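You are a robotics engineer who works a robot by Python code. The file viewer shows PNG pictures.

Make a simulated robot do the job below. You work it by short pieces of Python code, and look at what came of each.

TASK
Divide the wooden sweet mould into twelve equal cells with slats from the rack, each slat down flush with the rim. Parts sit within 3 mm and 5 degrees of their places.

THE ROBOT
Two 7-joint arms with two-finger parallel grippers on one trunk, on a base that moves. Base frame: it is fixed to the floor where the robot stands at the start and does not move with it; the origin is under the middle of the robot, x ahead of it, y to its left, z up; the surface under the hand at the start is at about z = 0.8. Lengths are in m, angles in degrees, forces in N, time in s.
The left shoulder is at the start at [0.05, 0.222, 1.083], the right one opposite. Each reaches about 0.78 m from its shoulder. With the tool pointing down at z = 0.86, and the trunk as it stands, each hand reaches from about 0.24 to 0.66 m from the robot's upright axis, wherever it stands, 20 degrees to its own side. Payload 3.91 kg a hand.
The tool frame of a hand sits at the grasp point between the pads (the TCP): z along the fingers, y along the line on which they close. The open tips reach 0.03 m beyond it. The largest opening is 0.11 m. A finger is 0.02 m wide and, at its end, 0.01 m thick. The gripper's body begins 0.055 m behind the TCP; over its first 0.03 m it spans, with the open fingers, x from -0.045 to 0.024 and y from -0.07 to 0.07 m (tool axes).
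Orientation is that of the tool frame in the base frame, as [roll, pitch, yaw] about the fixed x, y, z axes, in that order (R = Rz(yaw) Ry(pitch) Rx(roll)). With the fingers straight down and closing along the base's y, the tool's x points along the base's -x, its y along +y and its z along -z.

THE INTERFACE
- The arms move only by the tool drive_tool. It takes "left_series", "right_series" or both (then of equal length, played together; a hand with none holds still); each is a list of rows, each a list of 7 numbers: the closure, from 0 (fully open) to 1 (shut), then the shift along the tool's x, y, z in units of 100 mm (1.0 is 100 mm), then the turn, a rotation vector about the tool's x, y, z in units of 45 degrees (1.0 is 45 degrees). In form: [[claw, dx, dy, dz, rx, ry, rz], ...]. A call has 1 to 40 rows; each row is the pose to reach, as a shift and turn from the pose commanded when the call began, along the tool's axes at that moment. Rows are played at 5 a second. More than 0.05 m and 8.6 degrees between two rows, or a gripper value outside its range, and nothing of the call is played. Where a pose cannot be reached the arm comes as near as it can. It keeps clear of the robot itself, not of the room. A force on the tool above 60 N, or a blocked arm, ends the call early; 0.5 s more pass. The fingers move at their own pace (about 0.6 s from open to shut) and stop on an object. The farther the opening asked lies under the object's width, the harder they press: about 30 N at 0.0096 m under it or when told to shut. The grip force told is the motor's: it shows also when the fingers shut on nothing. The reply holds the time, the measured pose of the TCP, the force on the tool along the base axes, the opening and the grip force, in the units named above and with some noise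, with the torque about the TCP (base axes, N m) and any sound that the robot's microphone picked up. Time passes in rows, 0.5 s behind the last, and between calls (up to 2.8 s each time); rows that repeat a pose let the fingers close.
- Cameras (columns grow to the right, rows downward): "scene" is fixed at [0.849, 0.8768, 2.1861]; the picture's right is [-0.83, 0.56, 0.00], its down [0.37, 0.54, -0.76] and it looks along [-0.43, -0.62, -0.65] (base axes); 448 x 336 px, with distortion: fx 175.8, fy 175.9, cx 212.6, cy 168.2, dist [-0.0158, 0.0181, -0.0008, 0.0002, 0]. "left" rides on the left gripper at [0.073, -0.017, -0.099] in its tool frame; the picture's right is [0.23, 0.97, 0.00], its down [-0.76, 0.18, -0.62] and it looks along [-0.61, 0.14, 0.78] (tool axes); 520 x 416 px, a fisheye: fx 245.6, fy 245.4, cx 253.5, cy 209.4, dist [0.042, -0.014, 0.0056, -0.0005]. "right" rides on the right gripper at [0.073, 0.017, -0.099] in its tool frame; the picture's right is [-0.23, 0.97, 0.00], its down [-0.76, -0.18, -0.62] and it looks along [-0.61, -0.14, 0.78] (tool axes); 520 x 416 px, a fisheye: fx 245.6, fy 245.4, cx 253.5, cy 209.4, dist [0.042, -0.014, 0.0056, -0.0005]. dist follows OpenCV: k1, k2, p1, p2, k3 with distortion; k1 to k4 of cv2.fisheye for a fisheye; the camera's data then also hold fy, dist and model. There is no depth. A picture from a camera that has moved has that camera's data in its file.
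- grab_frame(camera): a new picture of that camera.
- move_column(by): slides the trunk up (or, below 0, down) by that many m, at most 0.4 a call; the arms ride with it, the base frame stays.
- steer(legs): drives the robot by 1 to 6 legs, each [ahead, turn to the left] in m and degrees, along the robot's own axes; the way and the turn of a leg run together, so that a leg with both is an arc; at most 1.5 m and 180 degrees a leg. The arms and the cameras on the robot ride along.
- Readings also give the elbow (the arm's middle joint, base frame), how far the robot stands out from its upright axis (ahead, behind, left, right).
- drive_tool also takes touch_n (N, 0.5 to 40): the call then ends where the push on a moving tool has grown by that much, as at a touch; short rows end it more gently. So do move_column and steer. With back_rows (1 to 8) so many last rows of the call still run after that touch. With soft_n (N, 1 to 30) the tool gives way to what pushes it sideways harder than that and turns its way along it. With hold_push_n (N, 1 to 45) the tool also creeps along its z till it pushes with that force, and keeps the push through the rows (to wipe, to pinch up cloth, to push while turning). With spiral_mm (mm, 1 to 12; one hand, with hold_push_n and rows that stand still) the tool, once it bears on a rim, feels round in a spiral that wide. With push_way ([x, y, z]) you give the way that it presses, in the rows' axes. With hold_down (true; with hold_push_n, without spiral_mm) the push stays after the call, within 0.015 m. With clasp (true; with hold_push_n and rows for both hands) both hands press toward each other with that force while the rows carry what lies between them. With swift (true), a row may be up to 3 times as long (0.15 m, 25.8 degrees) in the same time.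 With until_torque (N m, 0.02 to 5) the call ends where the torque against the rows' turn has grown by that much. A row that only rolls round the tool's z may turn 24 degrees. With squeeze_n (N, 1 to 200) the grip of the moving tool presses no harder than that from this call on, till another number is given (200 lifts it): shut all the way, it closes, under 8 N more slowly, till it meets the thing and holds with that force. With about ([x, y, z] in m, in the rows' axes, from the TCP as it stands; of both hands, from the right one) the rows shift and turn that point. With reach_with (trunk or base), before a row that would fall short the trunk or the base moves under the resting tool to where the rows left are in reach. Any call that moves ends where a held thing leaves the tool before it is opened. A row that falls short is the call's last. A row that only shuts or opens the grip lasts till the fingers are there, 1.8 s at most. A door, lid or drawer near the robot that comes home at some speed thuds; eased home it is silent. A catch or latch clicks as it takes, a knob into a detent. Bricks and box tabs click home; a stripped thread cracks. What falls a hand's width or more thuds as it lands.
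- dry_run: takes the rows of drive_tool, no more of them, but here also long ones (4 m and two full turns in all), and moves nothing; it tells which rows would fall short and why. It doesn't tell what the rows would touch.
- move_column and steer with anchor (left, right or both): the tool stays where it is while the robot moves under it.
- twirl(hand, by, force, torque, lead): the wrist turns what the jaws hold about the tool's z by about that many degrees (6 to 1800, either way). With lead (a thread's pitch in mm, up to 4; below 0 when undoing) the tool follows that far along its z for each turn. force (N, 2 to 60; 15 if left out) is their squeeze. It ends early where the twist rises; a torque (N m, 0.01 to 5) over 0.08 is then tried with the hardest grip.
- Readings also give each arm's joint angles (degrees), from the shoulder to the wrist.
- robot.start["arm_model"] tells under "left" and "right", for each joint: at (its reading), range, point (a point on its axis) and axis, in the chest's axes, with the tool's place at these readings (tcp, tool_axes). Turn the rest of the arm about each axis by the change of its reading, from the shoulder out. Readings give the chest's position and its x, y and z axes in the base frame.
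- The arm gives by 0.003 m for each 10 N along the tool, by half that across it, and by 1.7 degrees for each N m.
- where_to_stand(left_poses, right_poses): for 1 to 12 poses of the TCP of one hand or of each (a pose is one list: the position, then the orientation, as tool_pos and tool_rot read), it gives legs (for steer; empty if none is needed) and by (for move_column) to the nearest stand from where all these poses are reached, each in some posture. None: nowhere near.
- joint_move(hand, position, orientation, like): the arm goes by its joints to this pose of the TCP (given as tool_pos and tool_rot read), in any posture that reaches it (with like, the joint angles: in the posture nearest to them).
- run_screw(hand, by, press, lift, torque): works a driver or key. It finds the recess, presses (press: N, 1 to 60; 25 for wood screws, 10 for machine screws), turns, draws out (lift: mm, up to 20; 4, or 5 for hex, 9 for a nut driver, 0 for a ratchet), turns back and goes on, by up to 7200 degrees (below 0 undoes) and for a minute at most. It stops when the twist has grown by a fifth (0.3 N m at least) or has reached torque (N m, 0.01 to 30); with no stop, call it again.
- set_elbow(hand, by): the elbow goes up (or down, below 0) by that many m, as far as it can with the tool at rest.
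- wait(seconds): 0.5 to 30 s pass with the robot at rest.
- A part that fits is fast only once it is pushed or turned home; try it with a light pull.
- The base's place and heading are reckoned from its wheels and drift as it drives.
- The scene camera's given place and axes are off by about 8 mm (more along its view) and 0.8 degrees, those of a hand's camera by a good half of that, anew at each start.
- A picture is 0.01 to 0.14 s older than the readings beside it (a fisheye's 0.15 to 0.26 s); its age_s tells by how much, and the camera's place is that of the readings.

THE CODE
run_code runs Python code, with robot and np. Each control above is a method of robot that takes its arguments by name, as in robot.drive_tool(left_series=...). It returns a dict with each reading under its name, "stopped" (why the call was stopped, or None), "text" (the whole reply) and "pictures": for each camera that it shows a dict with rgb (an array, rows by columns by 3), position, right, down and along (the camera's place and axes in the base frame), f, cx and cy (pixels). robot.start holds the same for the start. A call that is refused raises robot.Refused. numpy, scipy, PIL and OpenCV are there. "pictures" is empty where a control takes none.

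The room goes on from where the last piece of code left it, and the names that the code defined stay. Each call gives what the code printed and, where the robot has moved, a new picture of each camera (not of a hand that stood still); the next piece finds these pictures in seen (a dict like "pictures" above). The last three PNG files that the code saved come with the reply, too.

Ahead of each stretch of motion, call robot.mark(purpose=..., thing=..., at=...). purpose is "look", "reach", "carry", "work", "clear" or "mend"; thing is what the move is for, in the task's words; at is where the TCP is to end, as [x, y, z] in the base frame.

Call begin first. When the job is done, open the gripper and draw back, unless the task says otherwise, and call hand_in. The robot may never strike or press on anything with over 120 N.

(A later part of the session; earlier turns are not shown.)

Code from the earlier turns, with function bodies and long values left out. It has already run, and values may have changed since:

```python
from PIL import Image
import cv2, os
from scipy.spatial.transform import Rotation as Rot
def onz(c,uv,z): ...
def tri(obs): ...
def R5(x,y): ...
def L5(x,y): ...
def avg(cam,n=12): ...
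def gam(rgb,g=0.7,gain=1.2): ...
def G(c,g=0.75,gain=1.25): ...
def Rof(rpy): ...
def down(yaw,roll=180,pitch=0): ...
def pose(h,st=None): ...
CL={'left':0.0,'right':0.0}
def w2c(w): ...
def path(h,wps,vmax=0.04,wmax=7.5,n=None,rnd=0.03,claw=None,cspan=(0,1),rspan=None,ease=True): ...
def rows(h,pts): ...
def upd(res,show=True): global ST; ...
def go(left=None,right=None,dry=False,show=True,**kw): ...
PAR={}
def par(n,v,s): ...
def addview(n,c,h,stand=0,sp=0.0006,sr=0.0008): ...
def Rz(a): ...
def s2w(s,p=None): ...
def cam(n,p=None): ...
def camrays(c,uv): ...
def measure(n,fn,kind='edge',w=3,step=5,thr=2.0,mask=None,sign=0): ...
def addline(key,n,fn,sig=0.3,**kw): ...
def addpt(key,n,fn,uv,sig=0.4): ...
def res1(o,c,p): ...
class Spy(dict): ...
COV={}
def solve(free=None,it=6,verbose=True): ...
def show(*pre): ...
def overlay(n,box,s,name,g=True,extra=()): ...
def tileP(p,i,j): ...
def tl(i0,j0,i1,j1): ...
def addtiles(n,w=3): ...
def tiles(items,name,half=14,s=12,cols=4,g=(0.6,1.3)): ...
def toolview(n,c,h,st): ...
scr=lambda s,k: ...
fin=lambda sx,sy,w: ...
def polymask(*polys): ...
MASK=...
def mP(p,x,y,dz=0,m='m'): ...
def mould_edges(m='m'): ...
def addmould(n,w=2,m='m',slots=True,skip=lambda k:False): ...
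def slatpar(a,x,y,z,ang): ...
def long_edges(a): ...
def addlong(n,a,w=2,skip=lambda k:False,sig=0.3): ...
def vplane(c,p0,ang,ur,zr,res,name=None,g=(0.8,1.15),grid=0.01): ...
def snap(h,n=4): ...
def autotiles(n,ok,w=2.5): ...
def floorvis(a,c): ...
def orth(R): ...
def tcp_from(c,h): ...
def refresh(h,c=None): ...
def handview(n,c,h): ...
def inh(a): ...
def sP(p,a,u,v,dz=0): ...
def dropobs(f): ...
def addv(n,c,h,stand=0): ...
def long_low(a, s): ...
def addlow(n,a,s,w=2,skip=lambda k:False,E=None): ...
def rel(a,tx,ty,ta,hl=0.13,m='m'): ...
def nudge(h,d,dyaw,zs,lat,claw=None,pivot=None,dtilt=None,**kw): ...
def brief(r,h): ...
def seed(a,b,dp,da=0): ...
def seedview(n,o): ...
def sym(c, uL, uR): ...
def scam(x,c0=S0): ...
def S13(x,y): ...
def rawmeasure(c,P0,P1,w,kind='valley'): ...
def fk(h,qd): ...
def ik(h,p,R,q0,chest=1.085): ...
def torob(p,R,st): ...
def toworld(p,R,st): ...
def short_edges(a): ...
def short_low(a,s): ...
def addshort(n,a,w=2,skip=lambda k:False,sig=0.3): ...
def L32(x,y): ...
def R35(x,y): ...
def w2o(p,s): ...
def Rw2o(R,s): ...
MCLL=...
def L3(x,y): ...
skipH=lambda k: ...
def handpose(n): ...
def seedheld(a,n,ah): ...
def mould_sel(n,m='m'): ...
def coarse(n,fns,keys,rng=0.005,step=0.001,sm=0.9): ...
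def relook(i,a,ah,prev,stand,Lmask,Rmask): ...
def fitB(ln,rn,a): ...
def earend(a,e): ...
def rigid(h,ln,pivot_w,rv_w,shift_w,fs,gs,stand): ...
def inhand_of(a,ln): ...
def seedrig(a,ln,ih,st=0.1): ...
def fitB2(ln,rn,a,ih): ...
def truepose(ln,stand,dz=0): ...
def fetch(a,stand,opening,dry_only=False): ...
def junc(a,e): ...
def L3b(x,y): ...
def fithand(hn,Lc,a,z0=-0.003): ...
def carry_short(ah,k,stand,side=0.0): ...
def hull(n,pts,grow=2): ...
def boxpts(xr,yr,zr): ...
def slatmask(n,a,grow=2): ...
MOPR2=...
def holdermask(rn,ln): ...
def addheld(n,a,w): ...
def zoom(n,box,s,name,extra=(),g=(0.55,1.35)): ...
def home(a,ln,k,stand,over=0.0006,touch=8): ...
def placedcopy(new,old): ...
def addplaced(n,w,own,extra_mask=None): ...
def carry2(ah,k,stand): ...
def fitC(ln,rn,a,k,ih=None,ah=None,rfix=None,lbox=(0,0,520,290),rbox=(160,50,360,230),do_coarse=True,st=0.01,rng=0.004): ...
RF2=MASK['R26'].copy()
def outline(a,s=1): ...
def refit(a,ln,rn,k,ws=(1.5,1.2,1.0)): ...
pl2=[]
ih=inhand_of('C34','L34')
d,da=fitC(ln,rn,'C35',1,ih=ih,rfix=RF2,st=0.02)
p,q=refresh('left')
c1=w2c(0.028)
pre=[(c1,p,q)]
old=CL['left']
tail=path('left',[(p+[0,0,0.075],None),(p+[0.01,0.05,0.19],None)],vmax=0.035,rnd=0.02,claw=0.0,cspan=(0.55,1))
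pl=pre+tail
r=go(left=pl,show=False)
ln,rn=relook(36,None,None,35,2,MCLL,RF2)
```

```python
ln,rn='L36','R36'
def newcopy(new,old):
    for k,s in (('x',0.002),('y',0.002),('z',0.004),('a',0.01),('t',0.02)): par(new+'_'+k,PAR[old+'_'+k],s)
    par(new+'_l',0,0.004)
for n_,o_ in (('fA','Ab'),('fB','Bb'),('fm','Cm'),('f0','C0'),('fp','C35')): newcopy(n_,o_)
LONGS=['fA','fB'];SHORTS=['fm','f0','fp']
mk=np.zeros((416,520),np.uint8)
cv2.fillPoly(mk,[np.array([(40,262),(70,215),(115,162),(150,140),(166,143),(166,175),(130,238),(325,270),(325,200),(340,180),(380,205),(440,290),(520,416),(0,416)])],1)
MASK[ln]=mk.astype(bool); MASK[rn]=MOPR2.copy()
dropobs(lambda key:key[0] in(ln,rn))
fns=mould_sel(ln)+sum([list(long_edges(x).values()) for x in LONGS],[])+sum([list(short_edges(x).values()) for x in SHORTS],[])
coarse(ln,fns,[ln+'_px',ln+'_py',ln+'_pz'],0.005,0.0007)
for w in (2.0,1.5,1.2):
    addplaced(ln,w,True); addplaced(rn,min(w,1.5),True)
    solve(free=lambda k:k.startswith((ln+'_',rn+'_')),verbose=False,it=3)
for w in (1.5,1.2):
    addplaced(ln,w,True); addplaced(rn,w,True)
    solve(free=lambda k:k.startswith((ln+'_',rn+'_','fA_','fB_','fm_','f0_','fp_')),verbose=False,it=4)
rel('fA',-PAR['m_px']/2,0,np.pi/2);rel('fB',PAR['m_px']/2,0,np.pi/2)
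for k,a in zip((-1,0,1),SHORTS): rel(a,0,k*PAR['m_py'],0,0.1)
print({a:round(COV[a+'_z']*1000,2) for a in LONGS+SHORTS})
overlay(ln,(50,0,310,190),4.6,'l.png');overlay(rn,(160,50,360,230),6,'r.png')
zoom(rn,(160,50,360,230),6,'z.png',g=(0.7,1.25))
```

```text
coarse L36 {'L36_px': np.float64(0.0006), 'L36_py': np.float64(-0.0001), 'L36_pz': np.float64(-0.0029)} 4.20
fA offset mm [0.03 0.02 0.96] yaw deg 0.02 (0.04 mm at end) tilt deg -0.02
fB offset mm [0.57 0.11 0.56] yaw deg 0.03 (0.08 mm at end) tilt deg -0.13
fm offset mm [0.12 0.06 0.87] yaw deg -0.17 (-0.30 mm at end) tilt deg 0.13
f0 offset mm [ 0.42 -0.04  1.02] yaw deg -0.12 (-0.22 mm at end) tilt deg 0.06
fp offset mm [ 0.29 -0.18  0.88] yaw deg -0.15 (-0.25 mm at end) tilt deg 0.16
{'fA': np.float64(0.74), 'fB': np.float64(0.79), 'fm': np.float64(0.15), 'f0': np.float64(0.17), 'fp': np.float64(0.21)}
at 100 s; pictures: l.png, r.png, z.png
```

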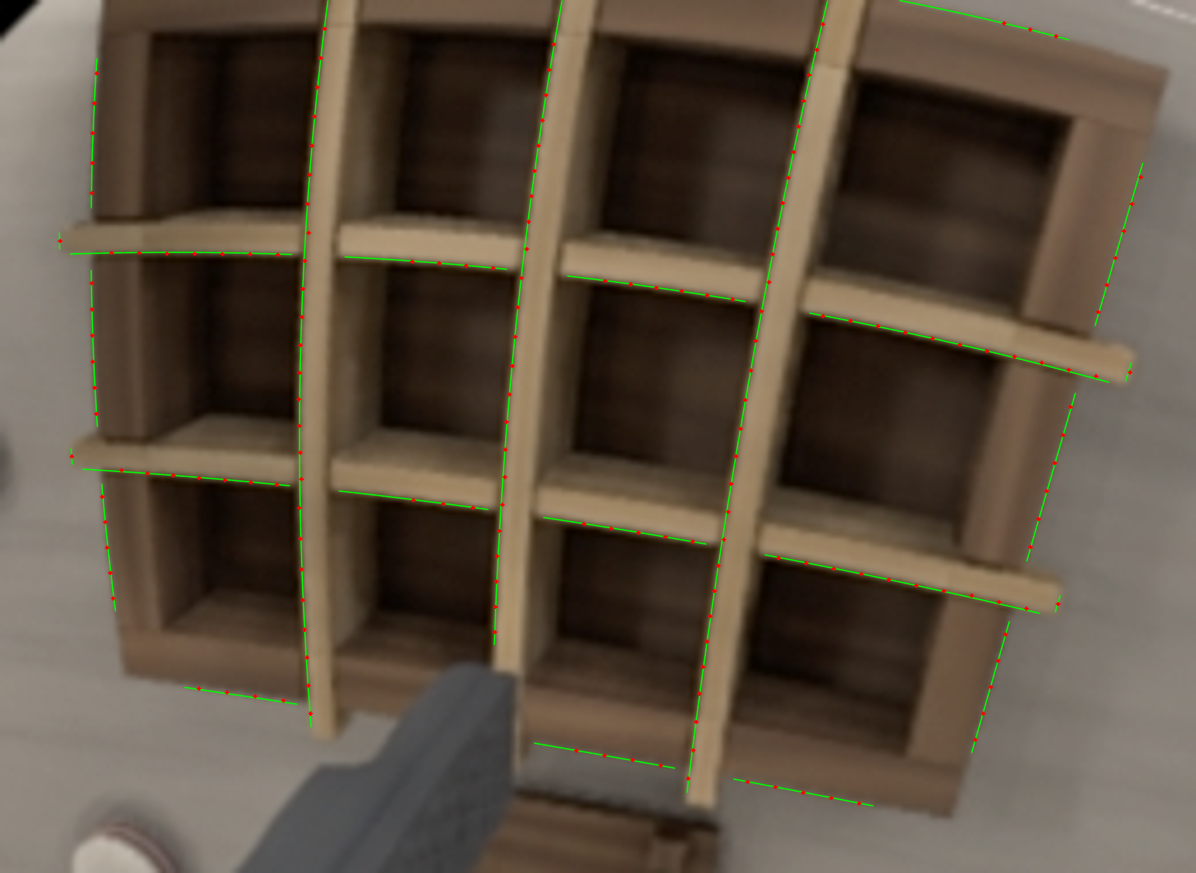

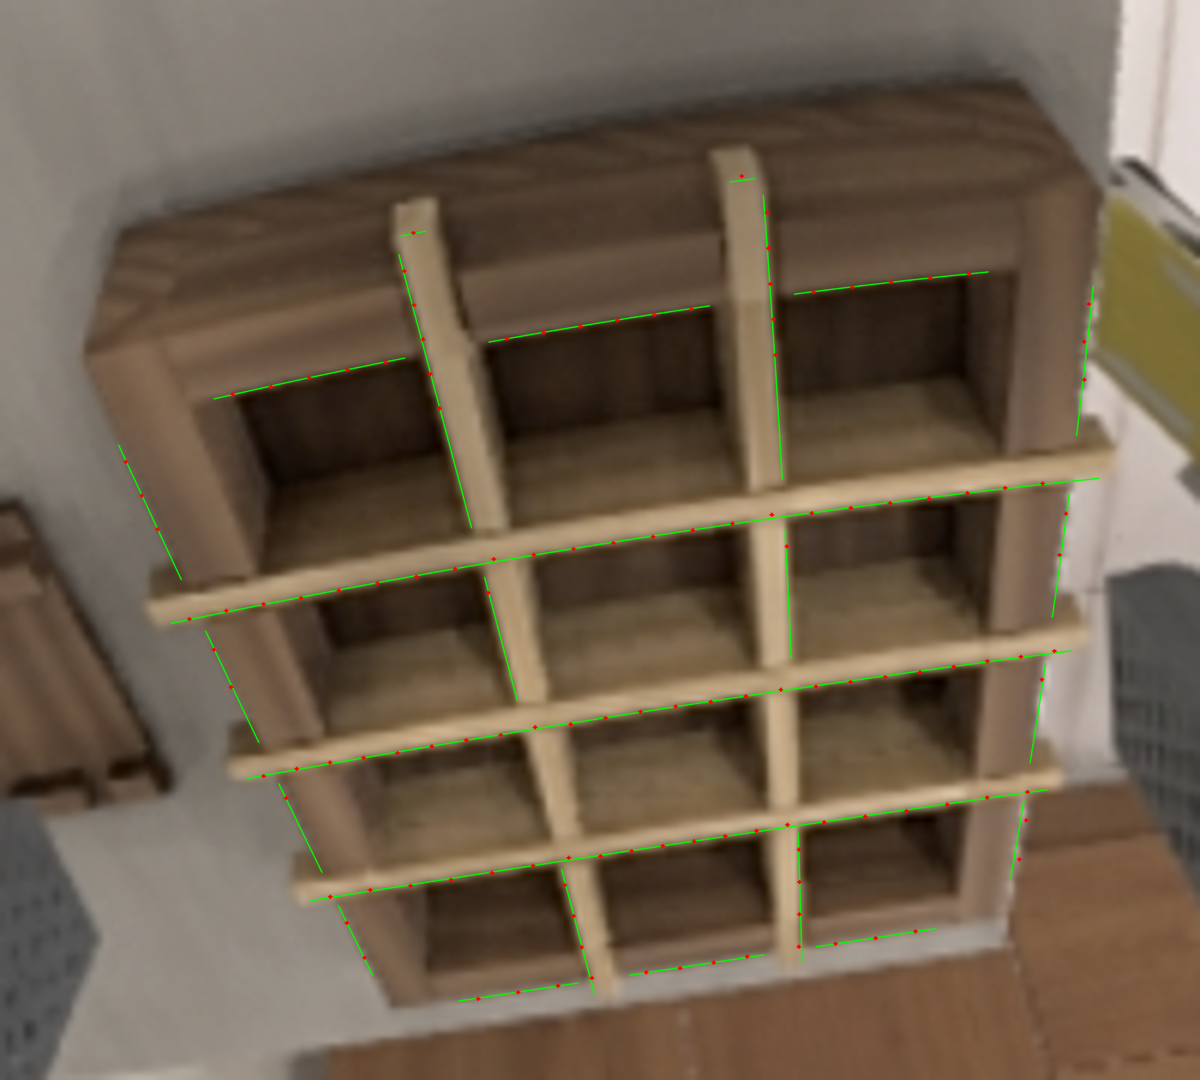

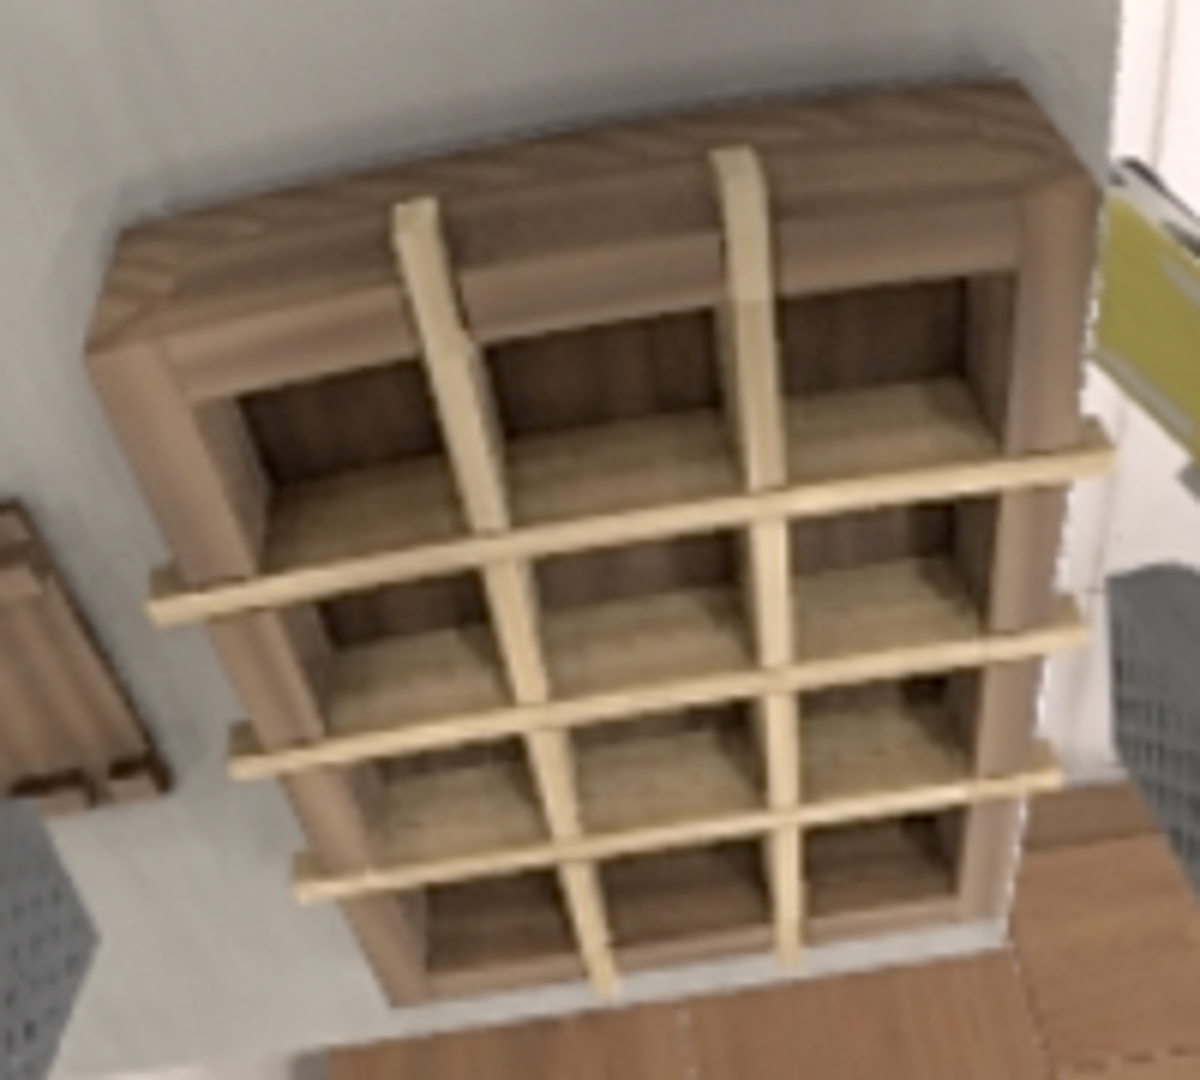

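Request:
hand_in()

```text
Handed in.
```

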